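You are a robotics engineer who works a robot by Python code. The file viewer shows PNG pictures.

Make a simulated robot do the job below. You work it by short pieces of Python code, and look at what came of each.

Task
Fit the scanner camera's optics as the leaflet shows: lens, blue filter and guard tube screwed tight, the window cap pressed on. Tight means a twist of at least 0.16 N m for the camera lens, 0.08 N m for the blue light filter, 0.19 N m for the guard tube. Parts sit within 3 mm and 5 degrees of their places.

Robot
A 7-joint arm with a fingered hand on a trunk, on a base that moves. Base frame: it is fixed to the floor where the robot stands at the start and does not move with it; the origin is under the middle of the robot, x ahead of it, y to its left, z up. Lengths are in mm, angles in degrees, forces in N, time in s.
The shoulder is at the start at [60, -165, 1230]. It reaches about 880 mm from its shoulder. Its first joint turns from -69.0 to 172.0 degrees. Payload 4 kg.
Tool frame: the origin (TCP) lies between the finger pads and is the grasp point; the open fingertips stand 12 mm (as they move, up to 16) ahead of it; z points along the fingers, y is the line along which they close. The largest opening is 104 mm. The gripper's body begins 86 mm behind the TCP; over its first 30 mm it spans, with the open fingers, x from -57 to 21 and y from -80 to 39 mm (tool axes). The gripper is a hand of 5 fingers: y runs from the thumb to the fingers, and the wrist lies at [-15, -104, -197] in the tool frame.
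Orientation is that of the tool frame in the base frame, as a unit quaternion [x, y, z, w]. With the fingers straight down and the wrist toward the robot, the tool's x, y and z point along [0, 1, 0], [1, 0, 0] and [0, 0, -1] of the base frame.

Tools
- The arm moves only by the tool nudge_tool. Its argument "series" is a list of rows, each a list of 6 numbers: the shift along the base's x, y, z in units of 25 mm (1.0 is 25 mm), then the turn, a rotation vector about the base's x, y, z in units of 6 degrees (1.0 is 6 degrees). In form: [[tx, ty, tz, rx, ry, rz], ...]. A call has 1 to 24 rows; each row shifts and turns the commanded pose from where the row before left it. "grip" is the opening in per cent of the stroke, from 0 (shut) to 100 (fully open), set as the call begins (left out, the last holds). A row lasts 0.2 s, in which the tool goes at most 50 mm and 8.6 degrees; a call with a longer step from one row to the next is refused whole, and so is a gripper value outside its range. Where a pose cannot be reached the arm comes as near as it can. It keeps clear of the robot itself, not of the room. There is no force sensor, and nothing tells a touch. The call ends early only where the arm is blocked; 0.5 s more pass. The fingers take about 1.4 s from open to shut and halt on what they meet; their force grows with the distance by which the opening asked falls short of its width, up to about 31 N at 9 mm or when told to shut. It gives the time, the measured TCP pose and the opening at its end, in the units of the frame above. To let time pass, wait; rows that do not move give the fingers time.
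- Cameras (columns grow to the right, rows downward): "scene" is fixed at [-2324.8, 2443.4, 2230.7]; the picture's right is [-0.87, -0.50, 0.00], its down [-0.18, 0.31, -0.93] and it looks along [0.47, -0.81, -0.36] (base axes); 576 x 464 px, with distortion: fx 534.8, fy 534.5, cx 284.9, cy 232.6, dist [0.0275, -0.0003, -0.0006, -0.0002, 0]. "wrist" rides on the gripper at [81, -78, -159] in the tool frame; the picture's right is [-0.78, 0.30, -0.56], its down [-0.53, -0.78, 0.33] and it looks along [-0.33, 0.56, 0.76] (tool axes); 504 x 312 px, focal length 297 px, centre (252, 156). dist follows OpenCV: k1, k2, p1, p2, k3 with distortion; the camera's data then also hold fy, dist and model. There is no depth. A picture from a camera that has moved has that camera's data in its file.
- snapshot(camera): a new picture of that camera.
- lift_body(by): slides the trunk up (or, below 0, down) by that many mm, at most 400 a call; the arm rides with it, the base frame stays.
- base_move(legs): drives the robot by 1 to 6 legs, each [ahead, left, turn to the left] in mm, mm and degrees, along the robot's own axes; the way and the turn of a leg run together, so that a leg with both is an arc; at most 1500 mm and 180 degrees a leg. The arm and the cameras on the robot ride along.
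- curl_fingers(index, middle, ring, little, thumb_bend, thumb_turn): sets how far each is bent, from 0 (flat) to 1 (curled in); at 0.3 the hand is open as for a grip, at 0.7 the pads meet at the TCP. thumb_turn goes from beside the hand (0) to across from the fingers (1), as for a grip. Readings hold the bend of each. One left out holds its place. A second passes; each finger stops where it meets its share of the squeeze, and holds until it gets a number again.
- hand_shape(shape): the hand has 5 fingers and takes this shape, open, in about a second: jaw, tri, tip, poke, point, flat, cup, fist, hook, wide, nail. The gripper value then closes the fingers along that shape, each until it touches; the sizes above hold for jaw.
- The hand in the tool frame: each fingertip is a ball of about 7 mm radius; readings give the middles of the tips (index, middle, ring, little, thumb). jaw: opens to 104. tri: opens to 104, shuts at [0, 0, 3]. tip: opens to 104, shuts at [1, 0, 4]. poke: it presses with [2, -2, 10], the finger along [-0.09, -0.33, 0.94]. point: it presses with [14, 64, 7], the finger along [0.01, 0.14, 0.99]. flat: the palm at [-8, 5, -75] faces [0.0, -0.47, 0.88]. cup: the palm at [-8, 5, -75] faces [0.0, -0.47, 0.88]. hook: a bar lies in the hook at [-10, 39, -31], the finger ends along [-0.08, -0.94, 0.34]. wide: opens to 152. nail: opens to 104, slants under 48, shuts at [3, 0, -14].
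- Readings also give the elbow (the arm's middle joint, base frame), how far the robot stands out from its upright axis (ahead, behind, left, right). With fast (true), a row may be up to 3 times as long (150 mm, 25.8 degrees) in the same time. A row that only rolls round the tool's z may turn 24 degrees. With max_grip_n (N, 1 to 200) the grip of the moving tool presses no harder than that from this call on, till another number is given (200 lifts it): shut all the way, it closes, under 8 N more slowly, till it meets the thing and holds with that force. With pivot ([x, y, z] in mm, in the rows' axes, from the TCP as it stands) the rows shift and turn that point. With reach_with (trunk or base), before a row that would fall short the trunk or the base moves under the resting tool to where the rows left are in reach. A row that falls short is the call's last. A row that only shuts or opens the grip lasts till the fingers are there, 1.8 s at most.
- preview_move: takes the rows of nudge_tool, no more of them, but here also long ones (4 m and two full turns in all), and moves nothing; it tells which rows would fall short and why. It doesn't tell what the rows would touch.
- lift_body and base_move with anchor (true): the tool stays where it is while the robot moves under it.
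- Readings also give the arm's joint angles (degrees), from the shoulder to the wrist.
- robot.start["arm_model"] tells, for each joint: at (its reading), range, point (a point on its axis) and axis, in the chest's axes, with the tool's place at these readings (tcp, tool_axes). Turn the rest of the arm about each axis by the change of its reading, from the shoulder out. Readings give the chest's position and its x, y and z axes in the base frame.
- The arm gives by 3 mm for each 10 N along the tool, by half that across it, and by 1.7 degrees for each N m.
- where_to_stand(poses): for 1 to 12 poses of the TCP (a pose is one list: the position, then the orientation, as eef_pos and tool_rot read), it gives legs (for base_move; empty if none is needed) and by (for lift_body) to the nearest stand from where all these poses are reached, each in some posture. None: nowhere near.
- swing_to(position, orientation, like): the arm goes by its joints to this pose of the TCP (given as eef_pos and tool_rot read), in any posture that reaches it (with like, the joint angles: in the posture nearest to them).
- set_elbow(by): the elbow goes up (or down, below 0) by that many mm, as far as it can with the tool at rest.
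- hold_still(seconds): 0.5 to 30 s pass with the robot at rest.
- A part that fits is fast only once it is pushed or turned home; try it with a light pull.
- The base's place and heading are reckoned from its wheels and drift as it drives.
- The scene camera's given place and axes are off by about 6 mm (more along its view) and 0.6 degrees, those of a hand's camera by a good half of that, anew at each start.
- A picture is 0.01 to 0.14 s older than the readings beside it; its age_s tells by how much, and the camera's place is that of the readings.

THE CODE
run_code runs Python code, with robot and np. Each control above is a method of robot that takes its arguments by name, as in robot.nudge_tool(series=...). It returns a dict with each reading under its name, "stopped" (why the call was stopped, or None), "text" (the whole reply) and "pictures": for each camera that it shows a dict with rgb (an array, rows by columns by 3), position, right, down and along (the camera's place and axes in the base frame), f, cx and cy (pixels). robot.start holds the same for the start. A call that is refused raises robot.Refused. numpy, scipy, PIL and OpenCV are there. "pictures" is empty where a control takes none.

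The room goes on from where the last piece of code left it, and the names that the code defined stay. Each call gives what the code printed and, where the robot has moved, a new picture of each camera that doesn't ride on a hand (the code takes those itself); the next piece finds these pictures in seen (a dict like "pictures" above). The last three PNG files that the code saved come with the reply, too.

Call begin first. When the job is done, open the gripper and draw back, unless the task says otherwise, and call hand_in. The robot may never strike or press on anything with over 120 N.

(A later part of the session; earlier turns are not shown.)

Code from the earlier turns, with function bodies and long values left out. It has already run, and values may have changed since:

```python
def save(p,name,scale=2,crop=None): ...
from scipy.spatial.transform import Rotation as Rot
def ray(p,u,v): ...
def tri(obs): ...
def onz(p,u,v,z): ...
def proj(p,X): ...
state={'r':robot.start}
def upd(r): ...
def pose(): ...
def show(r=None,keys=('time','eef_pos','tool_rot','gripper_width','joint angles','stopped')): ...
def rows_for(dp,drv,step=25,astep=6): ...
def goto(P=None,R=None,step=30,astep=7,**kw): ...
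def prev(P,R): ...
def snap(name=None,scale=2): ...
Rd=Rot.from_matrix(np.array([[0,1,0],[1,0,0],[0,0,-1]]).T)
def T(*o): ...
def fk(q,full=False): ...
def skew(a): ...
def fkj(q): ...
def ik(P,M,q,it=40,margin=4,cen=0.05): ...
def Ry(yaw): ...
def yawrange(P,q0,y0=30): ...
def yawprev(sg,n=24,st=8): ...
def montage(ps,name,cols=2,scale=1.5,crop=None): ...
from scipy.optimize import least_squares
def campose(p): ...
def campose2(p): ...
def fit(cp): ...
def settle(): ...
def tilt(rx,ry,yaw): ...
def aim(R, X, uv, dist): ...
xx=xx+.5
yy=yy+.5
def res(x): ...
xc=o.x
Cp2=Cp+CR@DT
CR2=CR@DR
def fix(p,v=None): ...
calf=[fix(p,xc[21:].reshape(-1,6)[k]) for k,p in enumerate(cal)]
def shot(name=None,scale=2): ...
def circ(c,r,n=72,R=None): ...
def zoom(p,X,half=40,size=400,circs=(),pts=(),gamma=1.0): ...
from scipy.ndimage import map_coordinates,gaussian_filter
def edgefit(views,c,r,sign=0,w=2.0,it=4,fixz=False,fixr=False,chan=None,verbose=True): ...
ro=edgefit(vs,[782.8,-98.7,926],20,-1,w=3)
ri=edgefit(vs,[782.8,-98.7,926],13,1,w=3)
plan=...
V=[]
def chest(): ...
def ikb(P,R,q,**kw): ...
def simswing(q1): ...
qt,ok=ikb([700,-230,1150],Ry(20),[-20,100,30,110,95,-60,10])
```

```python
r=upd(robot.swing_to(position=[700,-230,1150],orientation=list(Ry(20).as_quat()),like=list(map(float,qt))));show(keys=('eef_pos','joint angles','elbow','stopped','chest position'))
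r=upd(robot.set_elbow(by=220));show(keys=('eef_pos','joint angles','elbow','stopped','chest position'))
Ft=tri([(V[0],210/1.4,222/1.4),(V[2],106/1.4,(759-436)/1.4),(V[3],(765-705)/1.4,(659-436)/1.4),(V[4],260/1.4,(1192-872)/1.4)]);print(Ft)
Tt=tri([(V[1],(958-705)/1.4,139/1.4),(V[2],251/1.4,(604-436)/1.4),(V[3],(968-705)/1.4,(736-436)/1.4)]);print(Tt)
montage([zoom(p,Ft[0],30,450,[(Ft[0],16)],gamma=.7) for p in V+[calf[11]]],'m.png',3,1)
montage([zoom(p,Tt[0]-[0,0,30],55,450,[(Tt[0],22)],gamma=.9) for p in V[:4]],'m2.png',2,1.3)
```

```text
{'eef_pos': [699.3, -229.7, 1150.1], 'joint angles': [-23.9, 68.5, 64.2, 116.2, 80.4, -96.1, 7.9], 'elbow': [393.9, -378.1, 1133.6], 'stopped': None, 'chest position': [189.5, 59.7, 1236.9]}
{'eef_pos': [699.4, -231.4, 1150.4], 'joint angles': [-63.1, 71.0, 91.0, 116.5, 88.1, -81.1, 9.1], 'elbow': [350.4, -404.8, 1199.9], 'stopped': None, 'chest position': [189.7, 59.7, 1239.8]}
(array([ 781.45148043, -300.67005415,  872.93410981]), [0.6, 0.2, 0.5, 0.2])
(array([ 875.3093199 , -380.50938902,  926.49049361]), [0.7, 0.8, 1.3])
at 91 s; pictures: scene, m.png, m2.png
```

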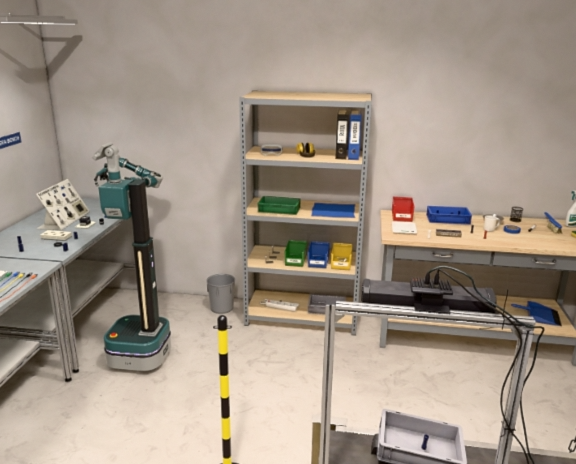

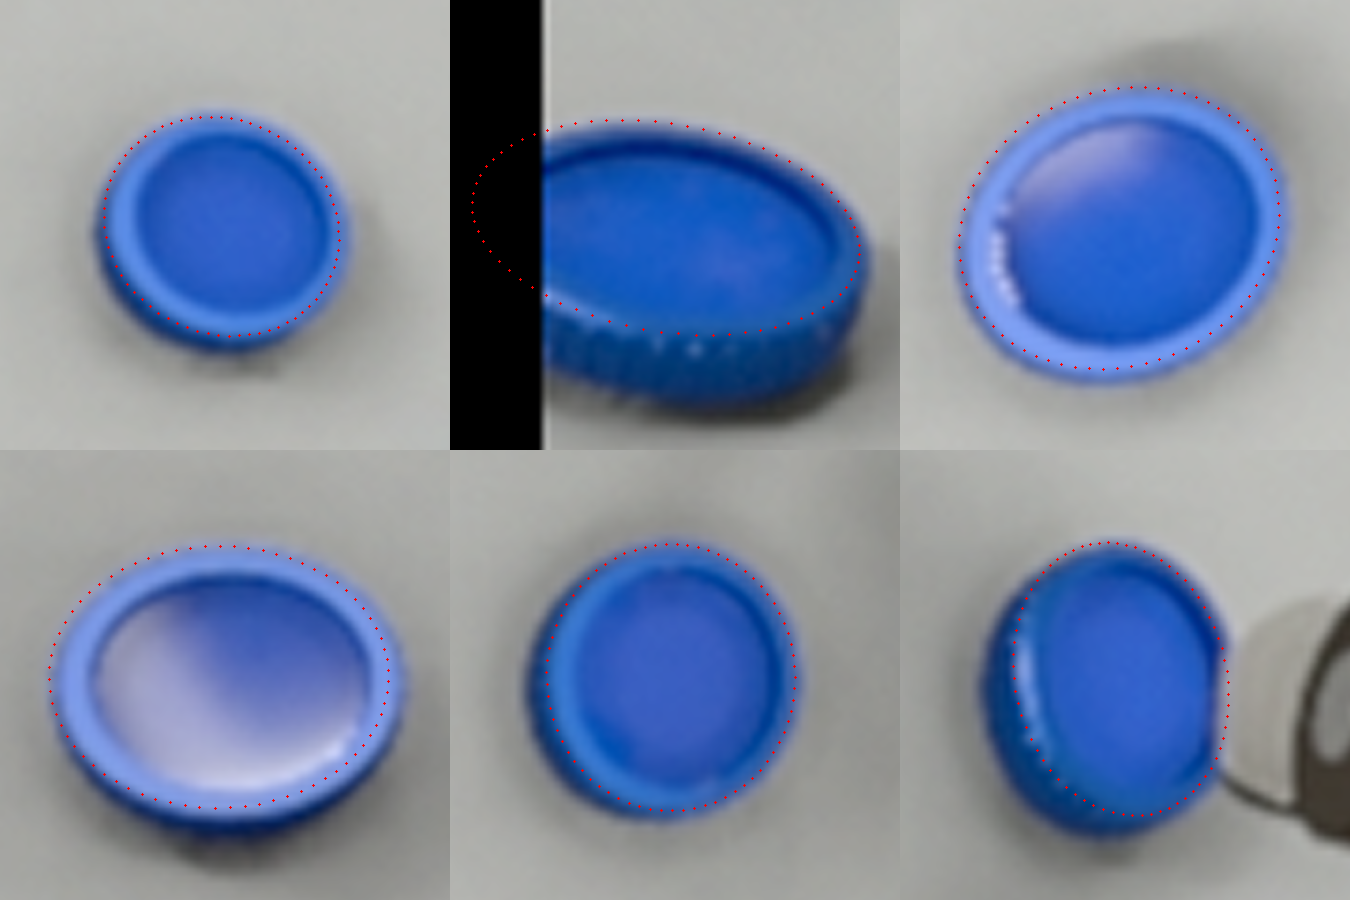

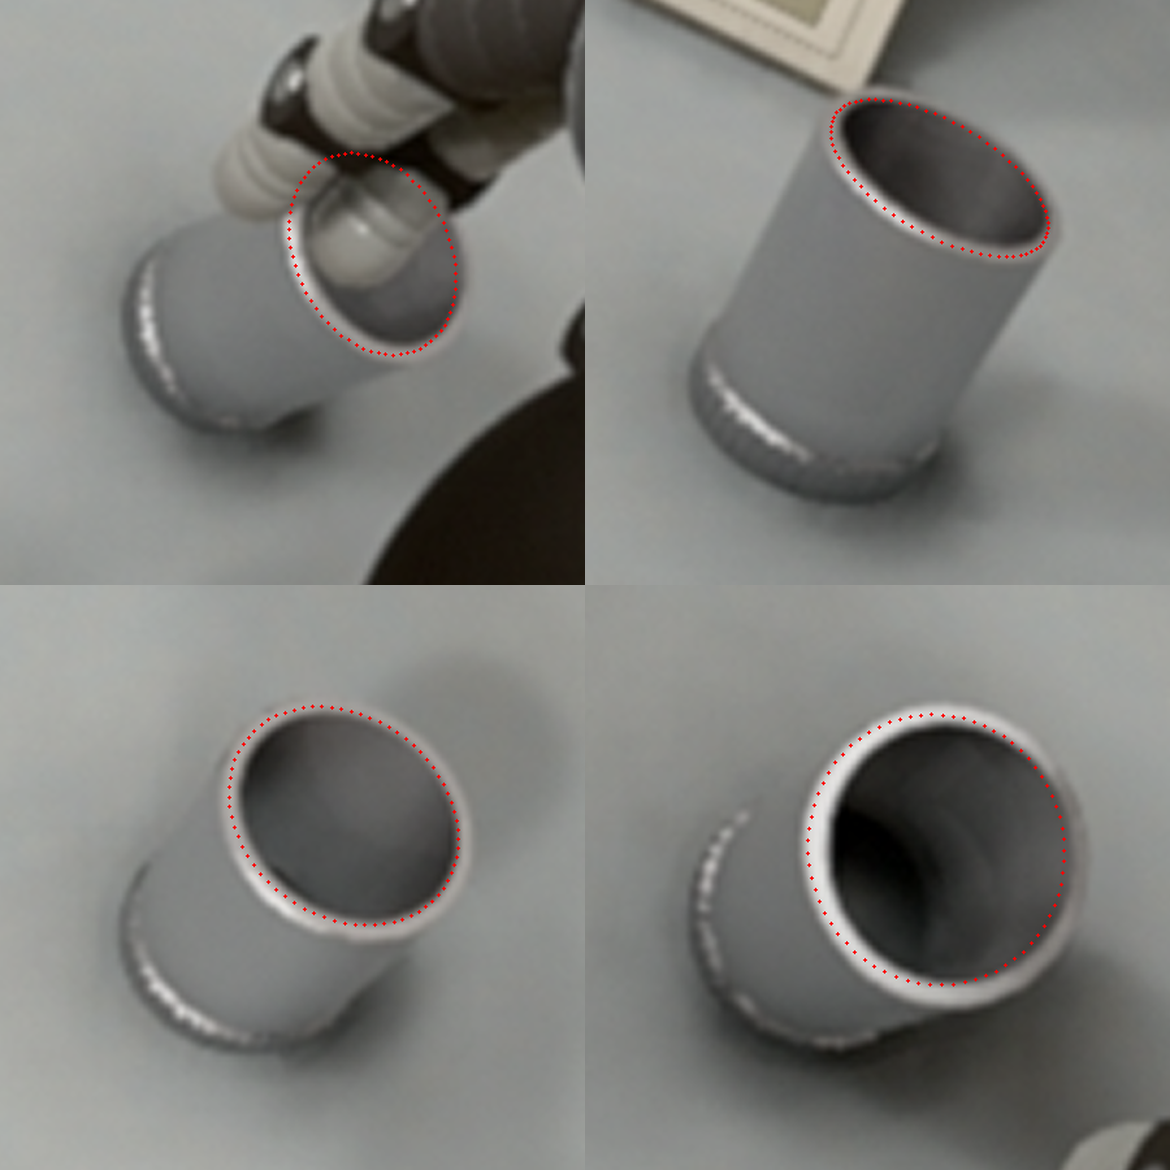

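```python
from scipy.spatial import ConvexHull
def silfit(views,model,x0,chan=None,sign=1,w=2.5,it=5,prior=None,mask=None,N=90,thr=5):
    x=np.array(x0,float)
    for k in range(it):
        E=[]
        for p in views:
            g=p['rgb'].astype(float).mean(2) if chan is None else chan(p['rgb'].astype(float))
            C=proj(p,model(x));H=C[ConvexHull(C).vertices];H=np.vstack([H,H[:1]])
            sl=np.r_[0,np.cumsum(np.linalg.norm(np.diff(H,axis=0),axis=1))];sq=np.linspace(0,sl[-1],N,endpoint=False)
            S=np.c_[np.interp(sq,sl,H[:,0]),np.interp(sq,sl,H[:,1])]
            j=np.searchsorted(sl,sq,side='right')-1;t=np.diff(H,axis=0)[j];n=np.c_[t[:,1],-t[:,0]];n/=np.linalg.norm(n,axis=1)[:,None]
            n*=np.sign(((S-S.mean(0))*n).sum(1))[:,None]
            ss=np.arange(-w,w+.01,.1);Q=S[:,None]+n[:,None]*ss[None,:,None]
            f=lambda Q:map_coordinates(g,[Q[...,1]-.5,Q[...,0]-.5],order=3,mode='nearest')
            G=f(Q+n[:,None]*.5)-f(Q-n[:,None]*.5);G=abs(G) if sign==0 else G*sign
            j=G.argmax(1);Qe=Q[np.arange(N),j]
            ok=(j>0)&(j<len(ss)-1)&(G.max(1)>thr)&(Qe[:,0]>2)&(Qe[:,0]<502)&(Qe[:,1]>2)&(Qe[:,1]<310)
            if mask is not None: ok&=mask(p,Qe)
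            E.append((p,Qe[ok],n[ok]))
        def rs(y):
            M=model(y);e=np.concatenate([(proj(p,M)@n.T).max(0)-(Q*n).sum(1) for p,Q,n in E])
            return e if prior is None else np.r_[e,prior(y)]
        o=least_squares(rs,x,loss='soft_l1',f_scale=.3);x=o.x
    print(np.round(x,2),'n',len(o.fun),'med',round(float(np.median(abs(o.fun))),2))
    return x
cyl=lambda x:np.vstack([circ([x[0],x[1],x[2]],x[4]),circ([x[0],x[1],x[3]],x[4])])
blue=lambda im:im[...,0]-im[...,2]
xf=silfit([V[0],V[1],V[2],V[3],V[4],calf[8]],cyl,[781.4,-300.7,865,872,16.5],chan=blue,w=3)
lensm=lambda x:np.vstack([circ([x[0],x[1],x[2]],x[4]),circ([x[0],x[1],x[3]-8],x[4]),circ([x[0],x[1],x[3]],x[5])])
lv=[calf[i] for i in(2,6,7,8,10,11)]
xl=silfit(lv,lensm,[695.5,-172,868,901,17,16],w=3)
montage([zoom(p,[xl[0],xl[1],885],45,450,[lensm(xl)],gamma=.5) for p in lv],'m.png',3,1)
xt=edgefit(V[1:4],Tt[0],21,1,w=3)
montage([zoom(p,Tt[0]-[0,0,30],55,450,[(xt[:3],xt[3]),(xt[:3],24),(np.r_[xt[:2],862],25.5),(np.r_[xt[:2],870],25.5)],gamma=.9) for p in V[:4]],'m2.png',2,1.3)
```

```text
[ 781.84 -301.18  865.15  872.69   16.04] n 514 med 0.6
[ 694.94 -173.33  866.9   903.13   16.64   16.03] n 509 med 0.2
circle [ 875.95 -381.18  927.51   21.11] n 144 med 0.69
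at 91 s; pictures: m.png, m2.png
```

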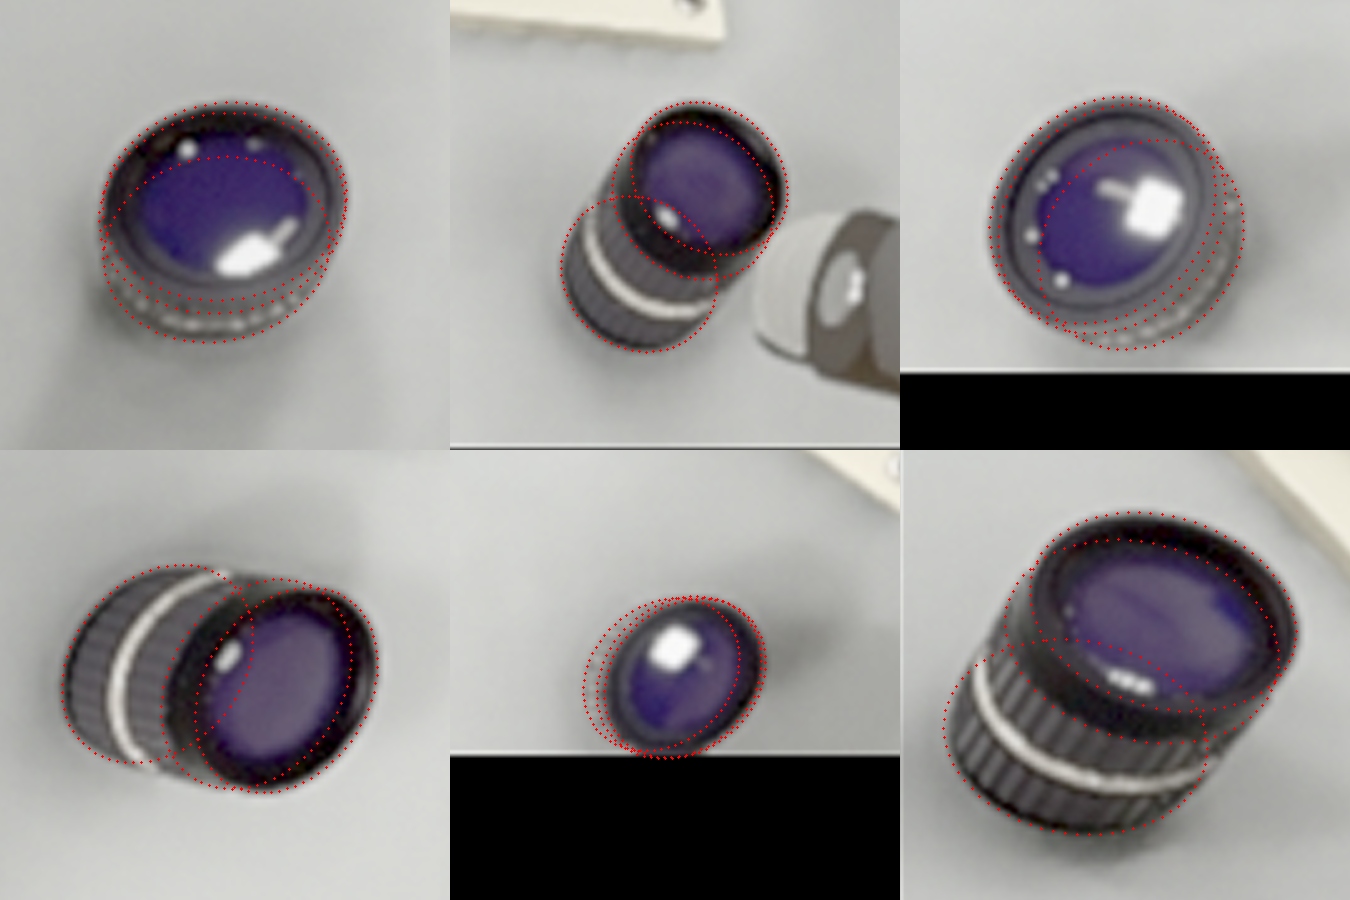

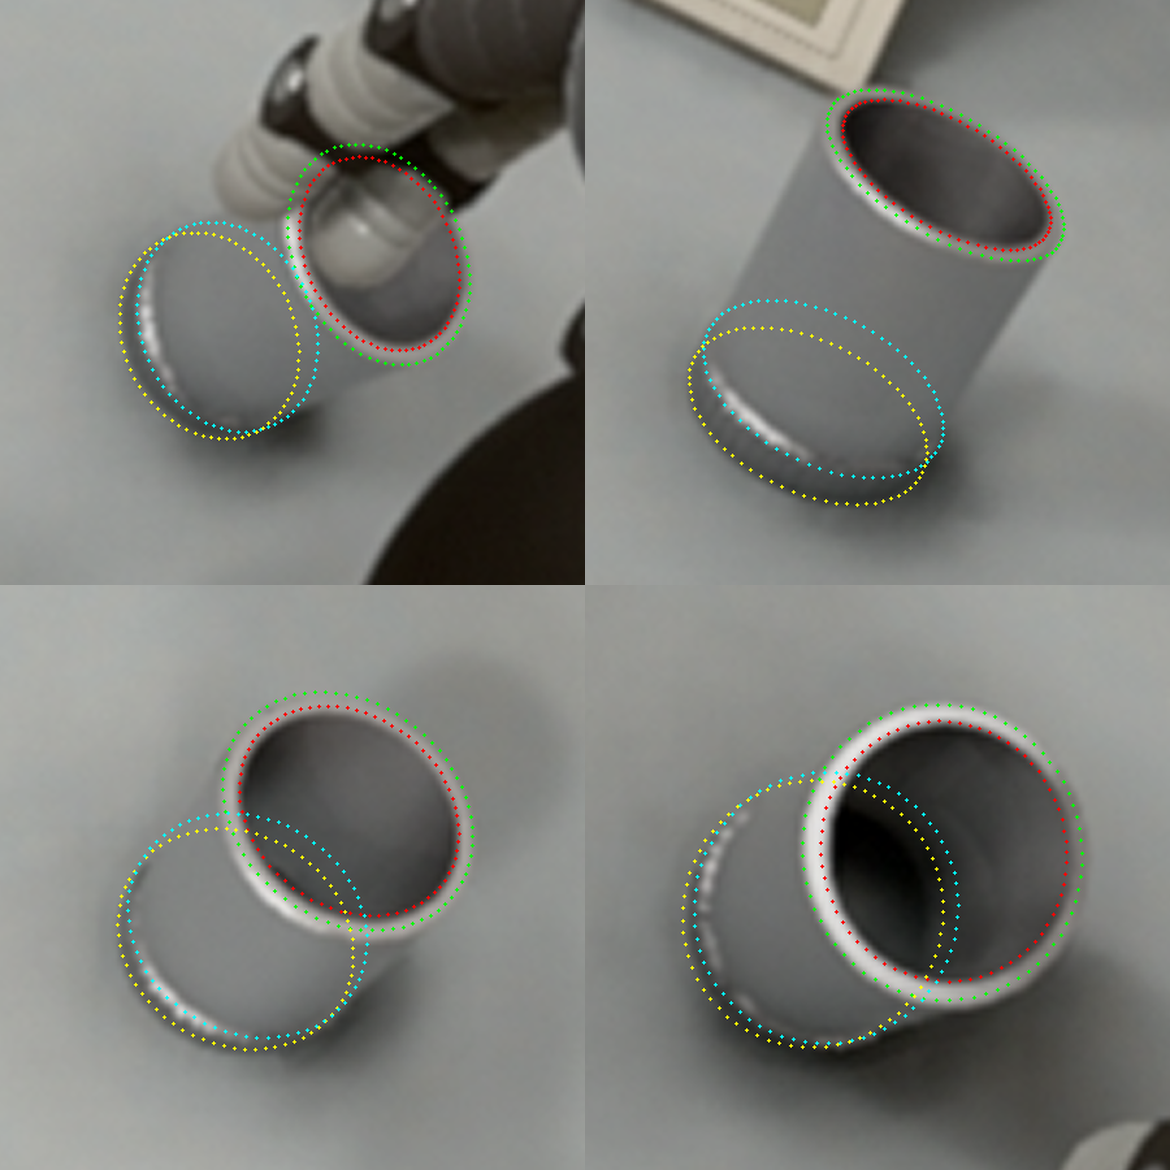

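```python
K=('time','eef_pos','gripper_width','joint angles','elbow','stopped')
def yawof(R=None):
    R=pose()[1] if R is None else R
    M=(R*Rd.inv()).as_matrix();return np.degrees(np.arctan2(M[1,0]-M[0,1],M[0,0]+M[1,1]))
def tiltof(R=None):
    R=pose()[1] if R is None else R
    z=-R.apply([0,0,1]);return np.degrees(z[:2])
def st(extra=''):
    r=state['r'];print(extra,'t',r['time'],'p',r['eef_pos'],'yaw %.2f'%yawof(),'tilt',np.round(tiltof(),2),'w',r['gripper_width'],'q',r['joint angles'],'el',r['elbow'],r['stopped'] or '', 'SHORT' if 'out of reach' in r['text'] else '')
def fine(P,R,n=3,tol=0.5,atol=0.25,**kw):
    for i in range(n):
        p0,R0=pose()
        if np.linalg.norm(P-p0)<tol and np.degrees((R*R0.inv()).magnitude())<atol:break
        goto(P,R,step=10,astep=4,**kw);settle()
goto([695,-173,1040],Ry(20),grip=60);st()
goto([695,-173,945],Ry(20));settle();st()
fine(np.array([695,-173,945.]),Ry(20));st()
a=shot()
xl2=silfit([a],lambda x:lensm(np.r_[x,xl[2:]]),xl[:2])
montage([zoom(a,[xl[0],xl[1],900],80,800,[lensm(xl)],gamma=.7)],'m.png',1,1)
```

```text
t 92.3 p [694.2, -170.4, 1040.4] yaw 19.70 tilt [0.01 0.41] w 64.1 q [-45.8, 66.5, 59.0, 127.4, 70.6, -73.3, 19.2] el [347.5, -393.9, 1143.8]  
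 t 94.2 p [694.6, -173.3, 943.1] yaw 20.20 tilt [-0.07 -0.09] w 64.1 q [-45.7, 61.2, 43.2, 124.2, 60.0, -60.1, 16.6] el [328.5, -385.4, 1112.9]  
 t 97.1 p [694.6, -172.4, 946.1] yaw 19.70 tilt [-0.07 -0.09] w 64.1 q [-45.6, 61.2, 43.5, 124.7, 59.8, -60.8, 17.5] el [325.4, -387.1, 1112.7]  
[ 695.06 -173.15] n 90 med 0.19
at 97 s; pictures: scene, m.png
```

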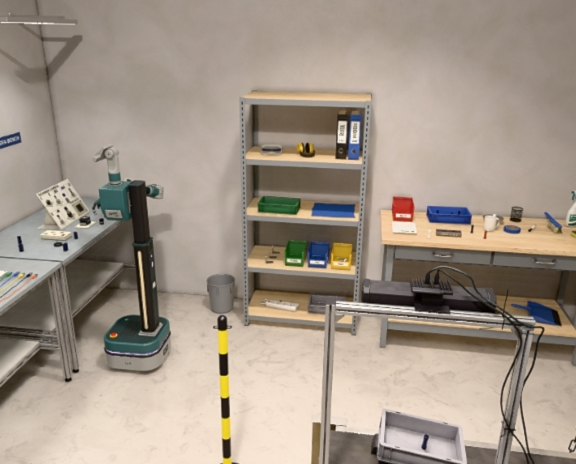

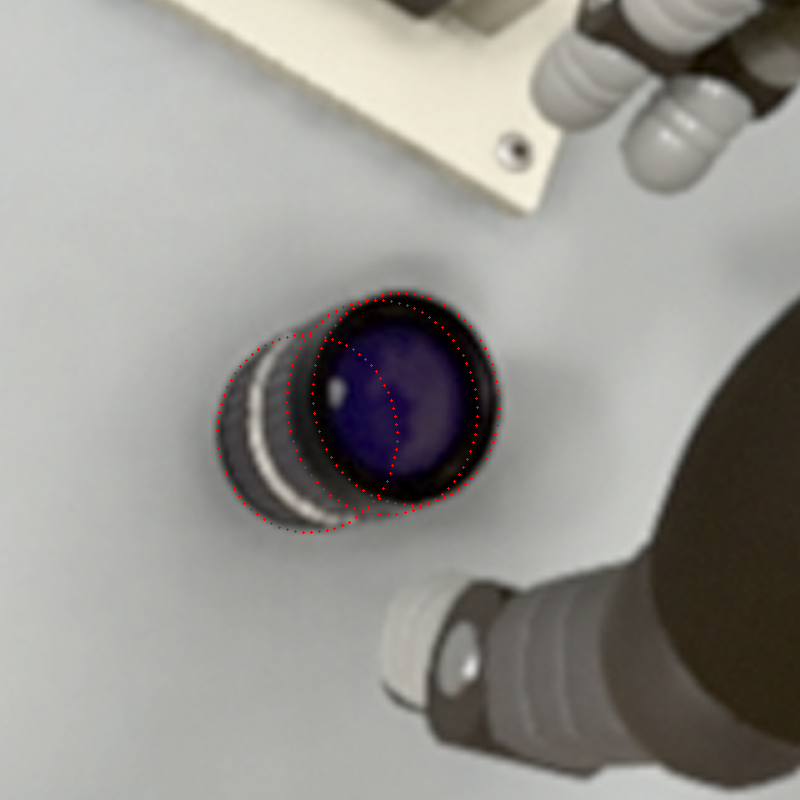

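```python
def step(d=(0,0,0),rv=(0,0,0),n=1,**kw):
    row=list(map(float,np.r_[np.array(d)/n/25,np.array(rv)/n/6]))
    return upd(robot.nudge_tool(series=[row]*n,**kw))
for d in [(0,0,0),(0,0,0),(0,0,-1),(0,0,-1),(0,0,-1),(0,0,-1),(0,0,1),(0,0,1),(0,1,0),(0,1,0),(0,-1,0),(0,-1,0),(1,0,0),(1,0,0),(-1,0,0),(-1,0,0)]:
    step(d);p1=state['r']['eef_pos'];settle();print(d,p1,end=' ');st()
```

```text
(0, 0, 0) [694.6, -172.4, 946.1]  t 97.9 p [694.7, -172.4, 946.2] yaw 19.70 tilt [-0.07 -0.09] w 64.1 q [-45.6, 61.2, 43.5, 124.7, 59.8, -60.8, 17.5] el [325.4, -387.1, 1112.7]  
(0, 0, 0) [694.7, -172.4, 946.2]  t 98.7 p [694.7, -172.4, 946.2] yaw 19.70 tilt [-0.07 -0.09] w 64.1 q [-45.6, 61.2, 43.5, 124.7, 59.8, -60.8, 17.5] el [325.4, -387.1, 1112.7]  
(0, 0, -1) [693.9, -172.6, 944.0]  t 99.8 p [694.0, -172.5, 944.1] yaw 19.70 tilt [-0.07 -0.09] w 64.1 q [-45.5, 61.2, 43.3, 124.6, 59.7, -60.7, 17.5] el [325.4, -387.1, 1112.7]  
(0, 0, -1) [695.0, -172.9, 942.8]  t 100.8 p [695.0, -172.9, 942.8] yaw 19.70 tilt [-0.07 -0.09] w 64.1 q [-45.5, 61.3, 43.1, 124.4, 59.6, -60.4, 17.5] el [325.4, -387.1, 1112.7]  
(0, 0, -1) [694.9, -172.9, 942.8]  t 101.6 p [694.9, -172.9, 942.8] yaw 19.70 tilt [-0.07 -0.09] w 64.1 q [-45.5, 61.2, 43.1, 124.4, 59.6, -60.4, 17.5] el [325.4, -387.1, 1112.7]  
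(0, 0, -1) [695.4, -172.3, 942.8]  t 102.8 p [695.1, -172.2, 942.7] yaw 19.70 tilt [-0.07 -0.09] w 64.1 q [-45.5, 61.1, 42.9, 124.5, 59.4, -60.4, 17.5] el [325.4, -387.1, 1112.7]  
(0, 0, 1) [695.1, -172.2, 942.8]  t 103.5 p [695.0, -173.7, 943.8] yaw 19.70 tilt [-0.07 -0.09] w 64.1 q [-45.5, 61.2, 43.0, 124.5, 59.5, -60.5, 17.5] el [325.4, -387.1, 1112.7]  
(0, 0, 1) [695.8, -172.9, 943.8]  t 104.4 p [695.9, -172.9, 943.8] yaw 19.70 tilt [-0.07 -0.09] w 64.1 q [-45.4, 61.3, 43.1, 124.4, 59.6, -60.5, 17.5] el [330.2, -386.7, 1114.3]  
(0, 1, 0) [694.7, -171.4, 943.9]  t 105.3 p [694.7, -171.4, 943.9] yaw 19.70 tilt [-0.07 -0.09] w 64.1 q [-45.3, 61.4, 43.0, 124.5, 59.6, -60.6, 17.7] el [330.2, -386.7, 1114.3]  
(0, 1, 0) [695.4, -170.7, 944.4]  t 106.5 p [695.6, -170.5, 944.0] yaw 20.36 tilt [-0.07 -0.09] w 64.1 q [-45.3, 61.6, 42.9, 124.4, 60.0, -60.4, 17.3] el [328.7, -386.4, 1115.3]  
(0, -1, 0) [695.2, -171.1, 944.6]  t 107.4 p [695.1, -171.1, 944.5] yaw 20.36 tilt [-0.07 -0.09] w 64.1 q [-45.4, 61.4, 43.1, 124.4, 60.1, -60.5, 17.1] el [327.7, -387.7, 1116.0]  
(0, -1, 0) [696.3, -172.8, 944.4]  t 108.6 p [696.1, -172.9, 944.4] yaw 20.36 tilt [-0.07 -0.09] w 64.1 q [-45.4, 61.3, 43.3, 124.3, 60.3, -60.5, 16.7] el [326.1, -385.0, 1115.6]  
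(1, 0, 0) [696.0, -172.7, 943.5]  t 109.5 p [696.0, -172.7, 943.5] yaw 20.36 tilt [-0.07 -0.09] w 64.1 q [-45.2, 61.5, 43.0, 124.1, 60.2, -60.3, 16.9] el [329.3, -387.9, 1115.0]  
(1, 0, 0) [697.3, -173.0, 943.5]  t 110.5 p [697.4, -173.0, 943.6] yaw 20.36 tilt [-0.07 -0.09] w 64.1 q [-45.2, 61.6, 42.9, 123.8, 60.3, -60.2, 16.7] el [329.3, -387.9, 1115.0]  
(-1, 0, 0) [696.7, -173.5, 942.8]  t 111.4 p [696.6, -173.6, 942.7] yaw 20.36 tilt [-0.07 -0.09] w 64.1 q [-45.3, 61.4, 43.1, 124.0, 60.3, -60.4, 16.7] el [329.3, -387.9, 1115.0]  
(-1, 0, 0) [695.0, -173.1, 944.8]  t 112.3 p [694.9, -173.2, 944.8] yaw 20.36 tilt [-0.07 -0.09] w 64.1 q [-45.4, 61.3, 43.2, 124.3, 60.2, -60.5, 16.8] el [326.5, -386.8, 1111.5]
at 112 s; pictures: scene
```

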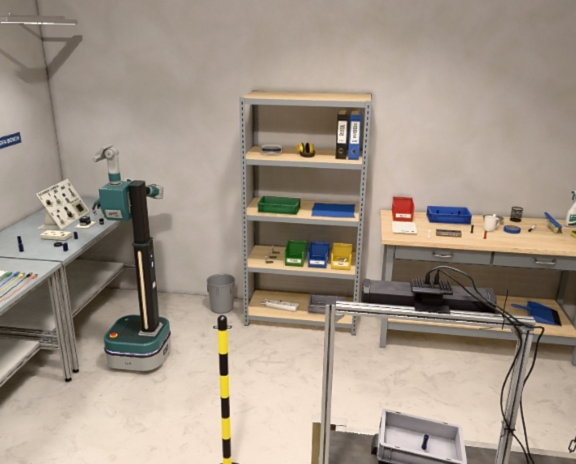

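```python
cmd={'P':np.array([695.1,-172.8,943.9]),'R':Ry(20)}
def mv(P=None,R=None,step=25,astep=6,pad=0,**kw):
    P=cmd['P'] if P is None else np.array(P,float);R=cmd['R'] if R is None else R
    rows=rows_for(P-cmd['P'],(R*cmd['R'].inv()).as_rotvec(degrees=True),step,astep)+[[0]*6]*pad
    cmd['P']=P.copy();cmd['R']=R
    while rows:
        r=upd(robot.nudge_tool(series=rows[:24],**kw));rows=rows[24:]
        if r['stopped'] or 'out of reach' in r['text']:
            print('!!! STOPPED/SHORT',r['text']);cmd['P'],cmd['R']=pose();raise RuntimeError('short')
    return r
def err():
    P,R=pose();return np.round(P-cmd['P'],1),np.round((R*cmd['R'].inv()).as_rotvec(degrees=True),2)
def se(x=''):
    r=state['r'];e=err();print(x,'t',r['time'],'cmd',np.round(cmd['P'],1),'yaw %.1f'%yawof(cmd['R']),'err',e[0],e[1],'w',r['gripper_width'],'q',r['joint angles'],'elz',r['elbow'][2])
def grip(g,n=None,rows=1):
    kw={} if n is None else {'max_grip_n':n}
    return upd(robot.nudge_tool(series=[[0]*6]*rows,grip=g,**kw))
def tips(): return np.array(state['r']['fingertips'])[[0,1,4]]
Lxy=np.array([695.0,-173.2])
off=Ry(20).apply([0,0.8,0])
mv([Lxy[0]-off[0],Lxy[1]-off[1],915],step=10,grip=50);se()
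mv([Lxy[0]-off[0],Lxy[1]-off[1],891],step=8);settle();se();print(tips())
a=shot()
montage([zoom(a,[xl[0],xl[1],890],80,800,[lensm(xl)],[pose()[0]+pose()[1].apply(t) for t in tips()],gamma=.7)],'m.png',1,1)
```

```text
t 113.4 cmd [ 694.2 -173.5  915. ] yaw 20.0 err [ 0.6 -0.2  1.3] [ 0.09 -0.07  0.2 ] w 50.4 q [-45.0, 60.3, 38.3, 122.7, 57.0, -56.7, 16.8] elz 1107.4
 t 114.9 cmd [ 694.2 -173.5  891. ] yaw 20.0 err [ 0.3 -0.5 -0.7] [ 0.09 -0.07  0.36] w 52.2 q [-44.6, 60.2, 33.6, 120.7, 54.1, -52.5, 17.3] elz 1108.5
[[  8.5  33.4   3.7]
 [ -8.6  33.2   4. ]
 [ -0.2 -33.6   3.2]]
at 115 s; pictures: scene, m.png
```

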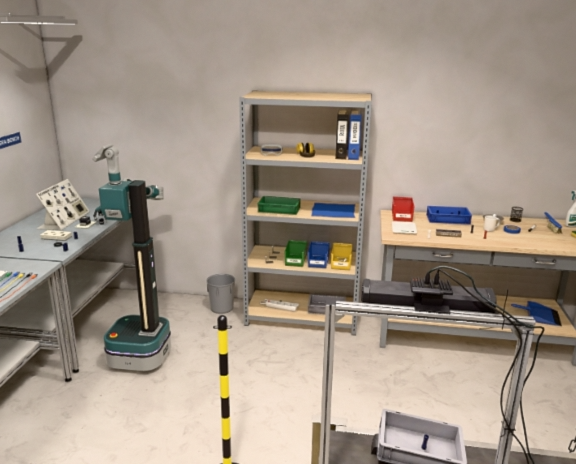

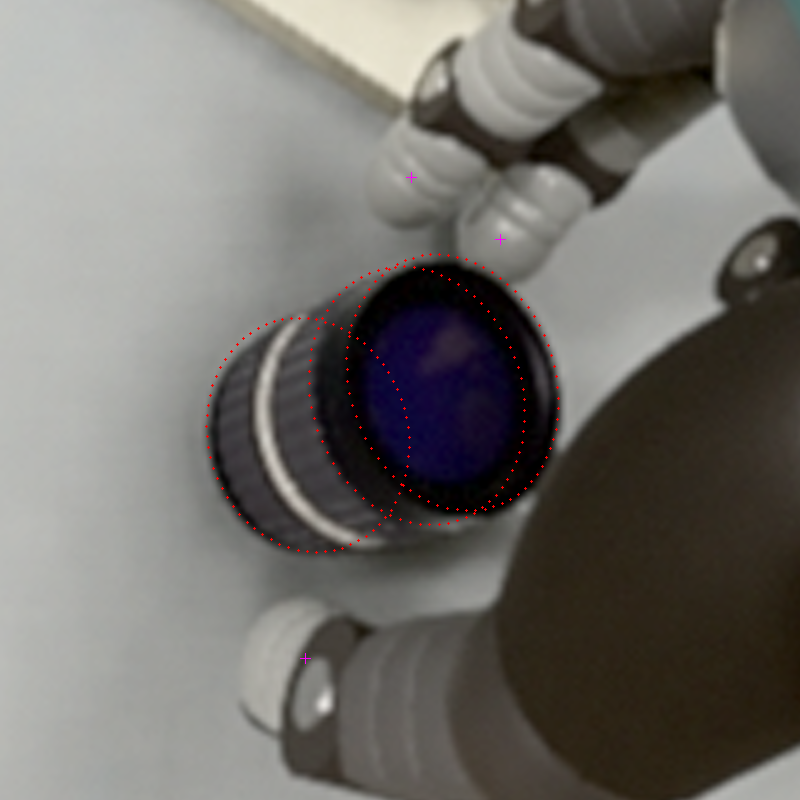

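```python
grip(0,16);settle();se();print(tips())
a1=shot()
mv(cmd['P']+[0,0,15],step=5);mv(cmd['P']+[0,0,65],step=12);settle();se();print(tips())
a2=shot()
def toolview(p):
    q=dict(p);q.update(position=Cp2.copy(),right=CR2[:,0],down=CR2[:,1],along=CR2[:,2]);return q
montage([zoom(toolview(p),[0,0,5],60,600,gamma=.6) for p in(a,a1,a2)],'m.png',2,1)
```

```text
t 116.9 cmd [ 694.2 -173.5  891. ] yaw 20.0 err [ 0.2 -0.5 -1.1] [ 0.09 -0.07  0.36] w 24.0 q [-44.7, 60.2, 33.6, 120.7, 54.1, -52.5, 17.4] elz 1108.5
[[  9.1  19.    4.7]
 [ -9.4  18.5   4.5]
 [ -0.7 -20.2   2.9]]
 t 120.1 cmd [ 694.2 -173.5  971. ] yaw 20.0 err [ 0.1  0.2 -0.3] [ 0.09 -0.07  0.36] w 23.9 q [-44.8, 61.5, 47.5, 125.6, 63.1, -64.8, 16.2] elz 1116.5
[[  9.1  19.    4.7]
 [ -9.4  18.5   4.5]
 [ -0.7 -20.2   2.9]]
at 120 s; pictures: scene, m.png
```

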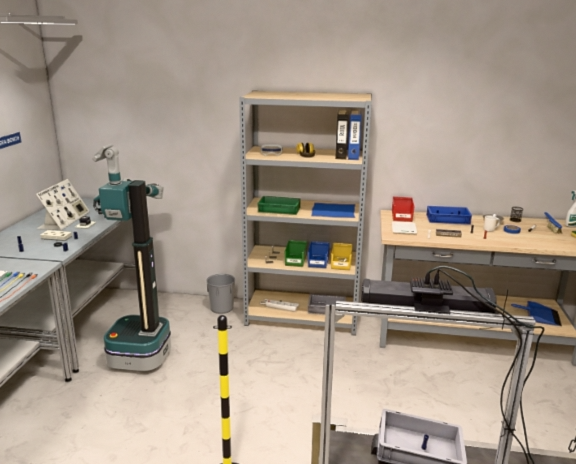

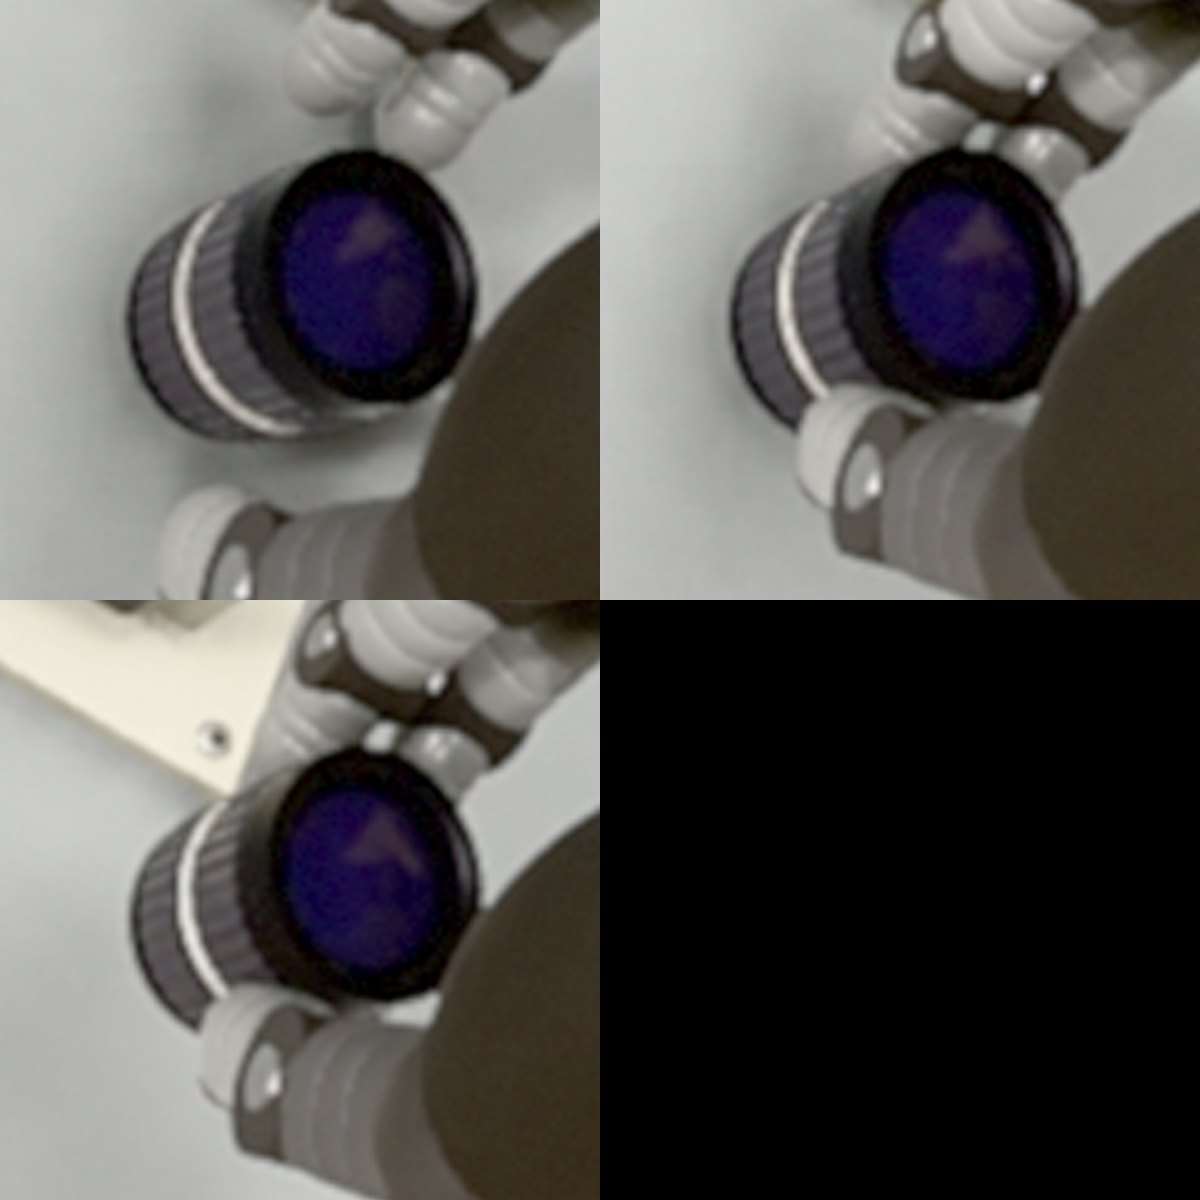

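```python
def lens_tool(x):
    # x,y,z of grasp-level axis point, tilt rx, ry (tool axes)
    R=Rot.from_rotvec([x[3],x[4],0],degrees=True)
    M=np.vstack([circ([0,0,23.6],xl[4]),circ([0,0,-4.6],xl[4]),circ([0,0,-12.6],xl[5])])
    return R.apply(M)+x[:3]
def mk(p,Q):
    # leave out the parts hidden by the thumb
    u0,v0=proj(p,[0,0,5]);X=(Q[:,0]-u0)*5+300;Y=(Q[:,1]-v0)*5+300
    return ~((Y>370)&(X>180)) & ~((X>450)&(Y>280))
for p in(a,a1,a2):
    x=silfit([toolview(p)],lambda y:lens_tool(np.r_[y[0],y[1],0,0,0]),[0,0],mask=mk)
    x=silfit([toolview(p)],lens_tool,[x[0],x[1],0,0,0],mask=mk,prior=lambda y:np.array([y[2]/1.0]))
montage([zoom(toolview(a2),[0,0,5],60,800,[lens_tool(x)],gamma=.6)],'m.png',1,1)
```

```text
[-0.26  0.04] n 55 med 0.12
[-0.27  0.13  0.08  0.58 -0.24] n 55 med 0.1
[-0.57  0.56] n 57 med 0.2
[-0.48  0.61 -0.03  1.25 -0.67] n 57 med 0.1
[-0.59  0.59] n 55 med 0.2
[-0.68  0.67  0.08  1.33 -0.39] n 55 med 0.13
at 120 s; pictures: m.png
```

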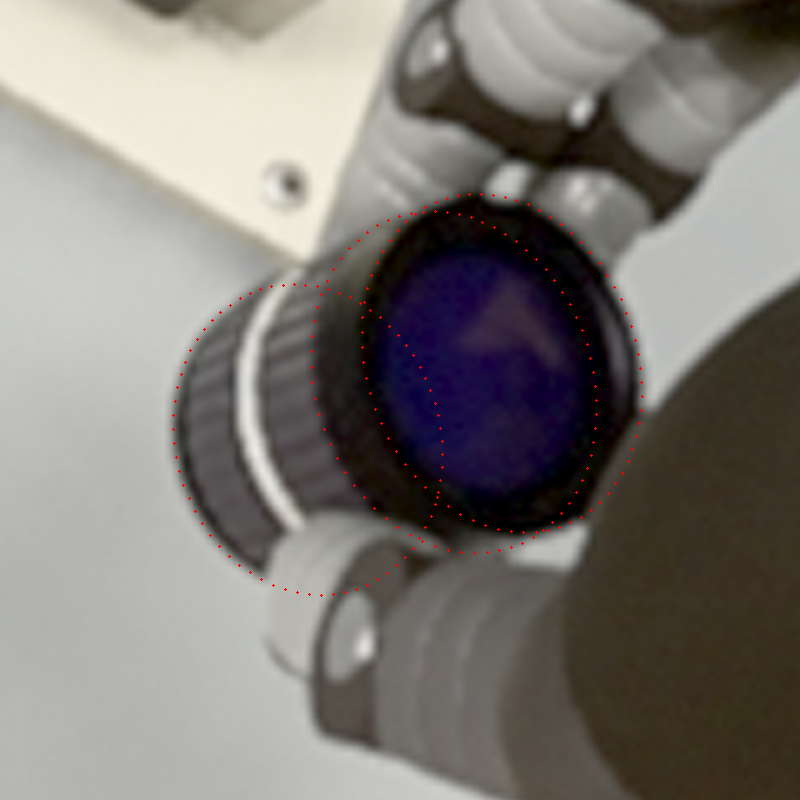

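```python
SCR=xc[6:18].reshape(4,3).copy();Mxy=np.array([782.8,-98.65])
def cmdview(p):
    q=dict(p);q['tcp']=(cmd['P'].copy(),cmd['R']);return fix(q)
def screws(p,which='ABCD'):
    g=p['rgb'].astype(float).mean(2);out={}
    for n,X in zip('ABCD',SCR):
        if n not in which:continue
        u,v=proj(p,X)
        if not(4<u<500 and 4<v<308):continue
        m=((xx-u)**2+(yy-v)**2<7**2)
        if np.median(g[m])<130:continue
        m=((xx-u)**2+(yy-v)**2<3.5**2);i=np.argmin(np.where(m,g,999));u,v=xx.ravel()[i],yy.ravel()[i]
        for it in range(3):
            m=((xx-u)**2+(yy-v)**2<2.7**2);w=np.clip((g[m].min()+g[m].max())/2-g,0,None)*m
            u=(w*xx).sum()/w.sum();v=(w*yy).sum()/w.sum()
        out[n]=np.round(X[:2]-onz(p,u,v,X[2])[:2],2)   # true tool place minus assumed
    return out
def over(xy,off,yaw,z):
    o=Ry(yaw).apply([off[0],off[1],0]);return np.array([xy[0]-o[0],xy[1]-o[1],z])
loff=(-0.6,0.55)
mv(cmd['P']+[0,0,25]);mv(over(Mxy,loff,20,996));se()
print(prev(over(Mxy,loff,120,996),Ry(120)).split('\n')[0])
mv(over(Mxy,loff,120,996),Ry(120));se()
mv(over(Mxy,loff,120,966),step=8);settle();se()
a=shot();ac=cmdview(a);print(screws(a),screws(ac))
montage([zoom(ac,[783,-99,930],90,900,[(ro[:3],ro[3]),(ri[:3],ri[3])],SCR,gamma=.7)],'m.png',1,1)
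```

```text
t 122.5 cmd [782.1 -98.3 996. ] yaw 20.0 err [ 0.  -1.1  0.5] [ 0.25 -0.04  0.2 ] w 0.0 q [-40.6, 93.6, 32.0, 114.4, 66.6, -49.6, 38.2] elz 1246.5
every row is in reach
 t 126.6 cmd [782.6 -99.4 996. ] yaw 120.0 err [ 1.  -0.4 -1. ] [ 0.44  0.12 -0.2 ] w 0.0 q [-63.9, 116.1, 43.2, 73.5, 145.8, -78.7, -105.8] elz 1288.8
 t 128.7 cmd [782.6 -99.4 966. ] yaw 120.0 err [ 0.2 -1.3 -1.2] [-0.19 -0.17 -0.23] w 0.0 q [-65.5, 118.0, 38.7, 73.0, 148.8, -74.7, -109.6] elz 1290.1
{'B': array([-0.32,  0.42]), 'C': array([-0.23, -0.2 ])} {'B': array([ 0.52, -1.81]), 'C': array([-0.02, -1.9 ])}
at 129 s; pictures: scene, m.png
```

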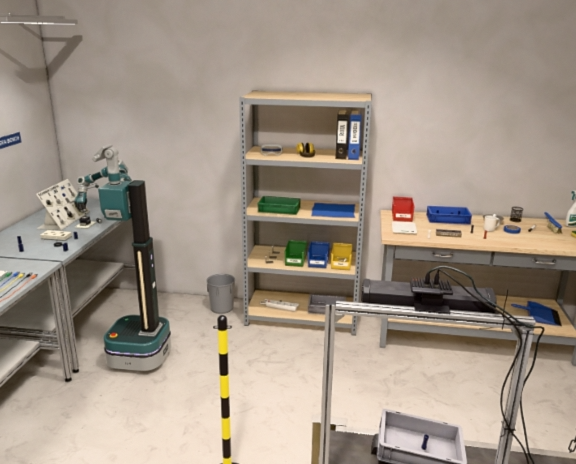

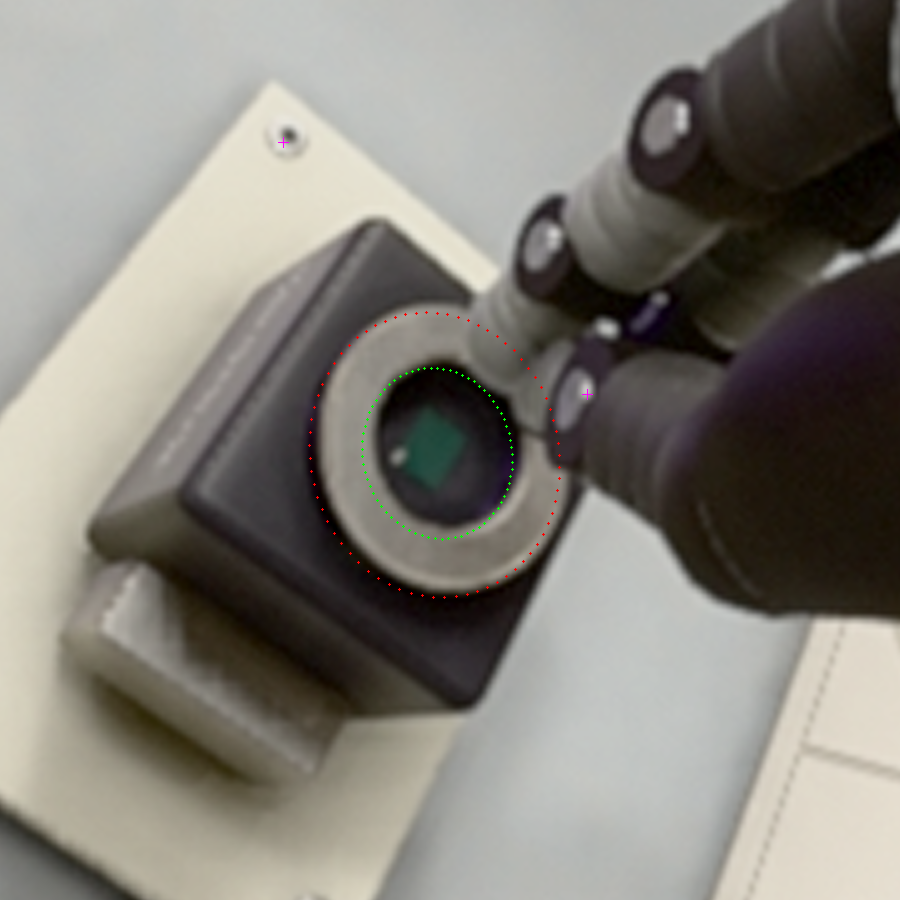

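```python
print(state['r']['text'])
im=(255*(a['rgb']/255.)**.6).astype(np.uint8);save(im,'w.png',2.5)
save(seen['scene'],'s.png',7,(20,160,160,290))
montage([zoom(toolview(a),[0,0,-25],60,800,gamma=.45)],'m.png',1,1)
```

```text
time: 128.7
eef_pos: [782.8, -100.7, 964.8]
tool_rot: [-0.257, 0.967, -0.002, 0.001]
gripper_width: 0.0
shape: tri
bend: [0.69, 0.73, 1.0, 1.0, 0.7, 1.0]
fingertips: [[10.1, 6.2, 4.5], [-8.5, -2.3, 1.1], [-26.6, -4.8, -65.3], [-36.9, -5.9, -70.3], [0.8, 3.4, 1.2]]
joint angles: [-65.5, 118.0, 38.7, 73.0, 148.8, -74.7, -109.6]
elbow: [564.0, -280.9, 1290.1]
trunk travel left (down, up): [-728.0, 182.0]
robot x, y, heading: [188.6, 62.2, 22.2]
stands out: [568.0, 240.0, 240.0, 538.0]
chest position: [191.0, 59.9, 1231.1]
chest axes: [[0.9278, 0.373, -0.0023], [-0.373, 0.9278, 0.0039], [0.0036, -0.0027, 1.0]]
at 129 s; pictures: w.png, s.png, m.png
```

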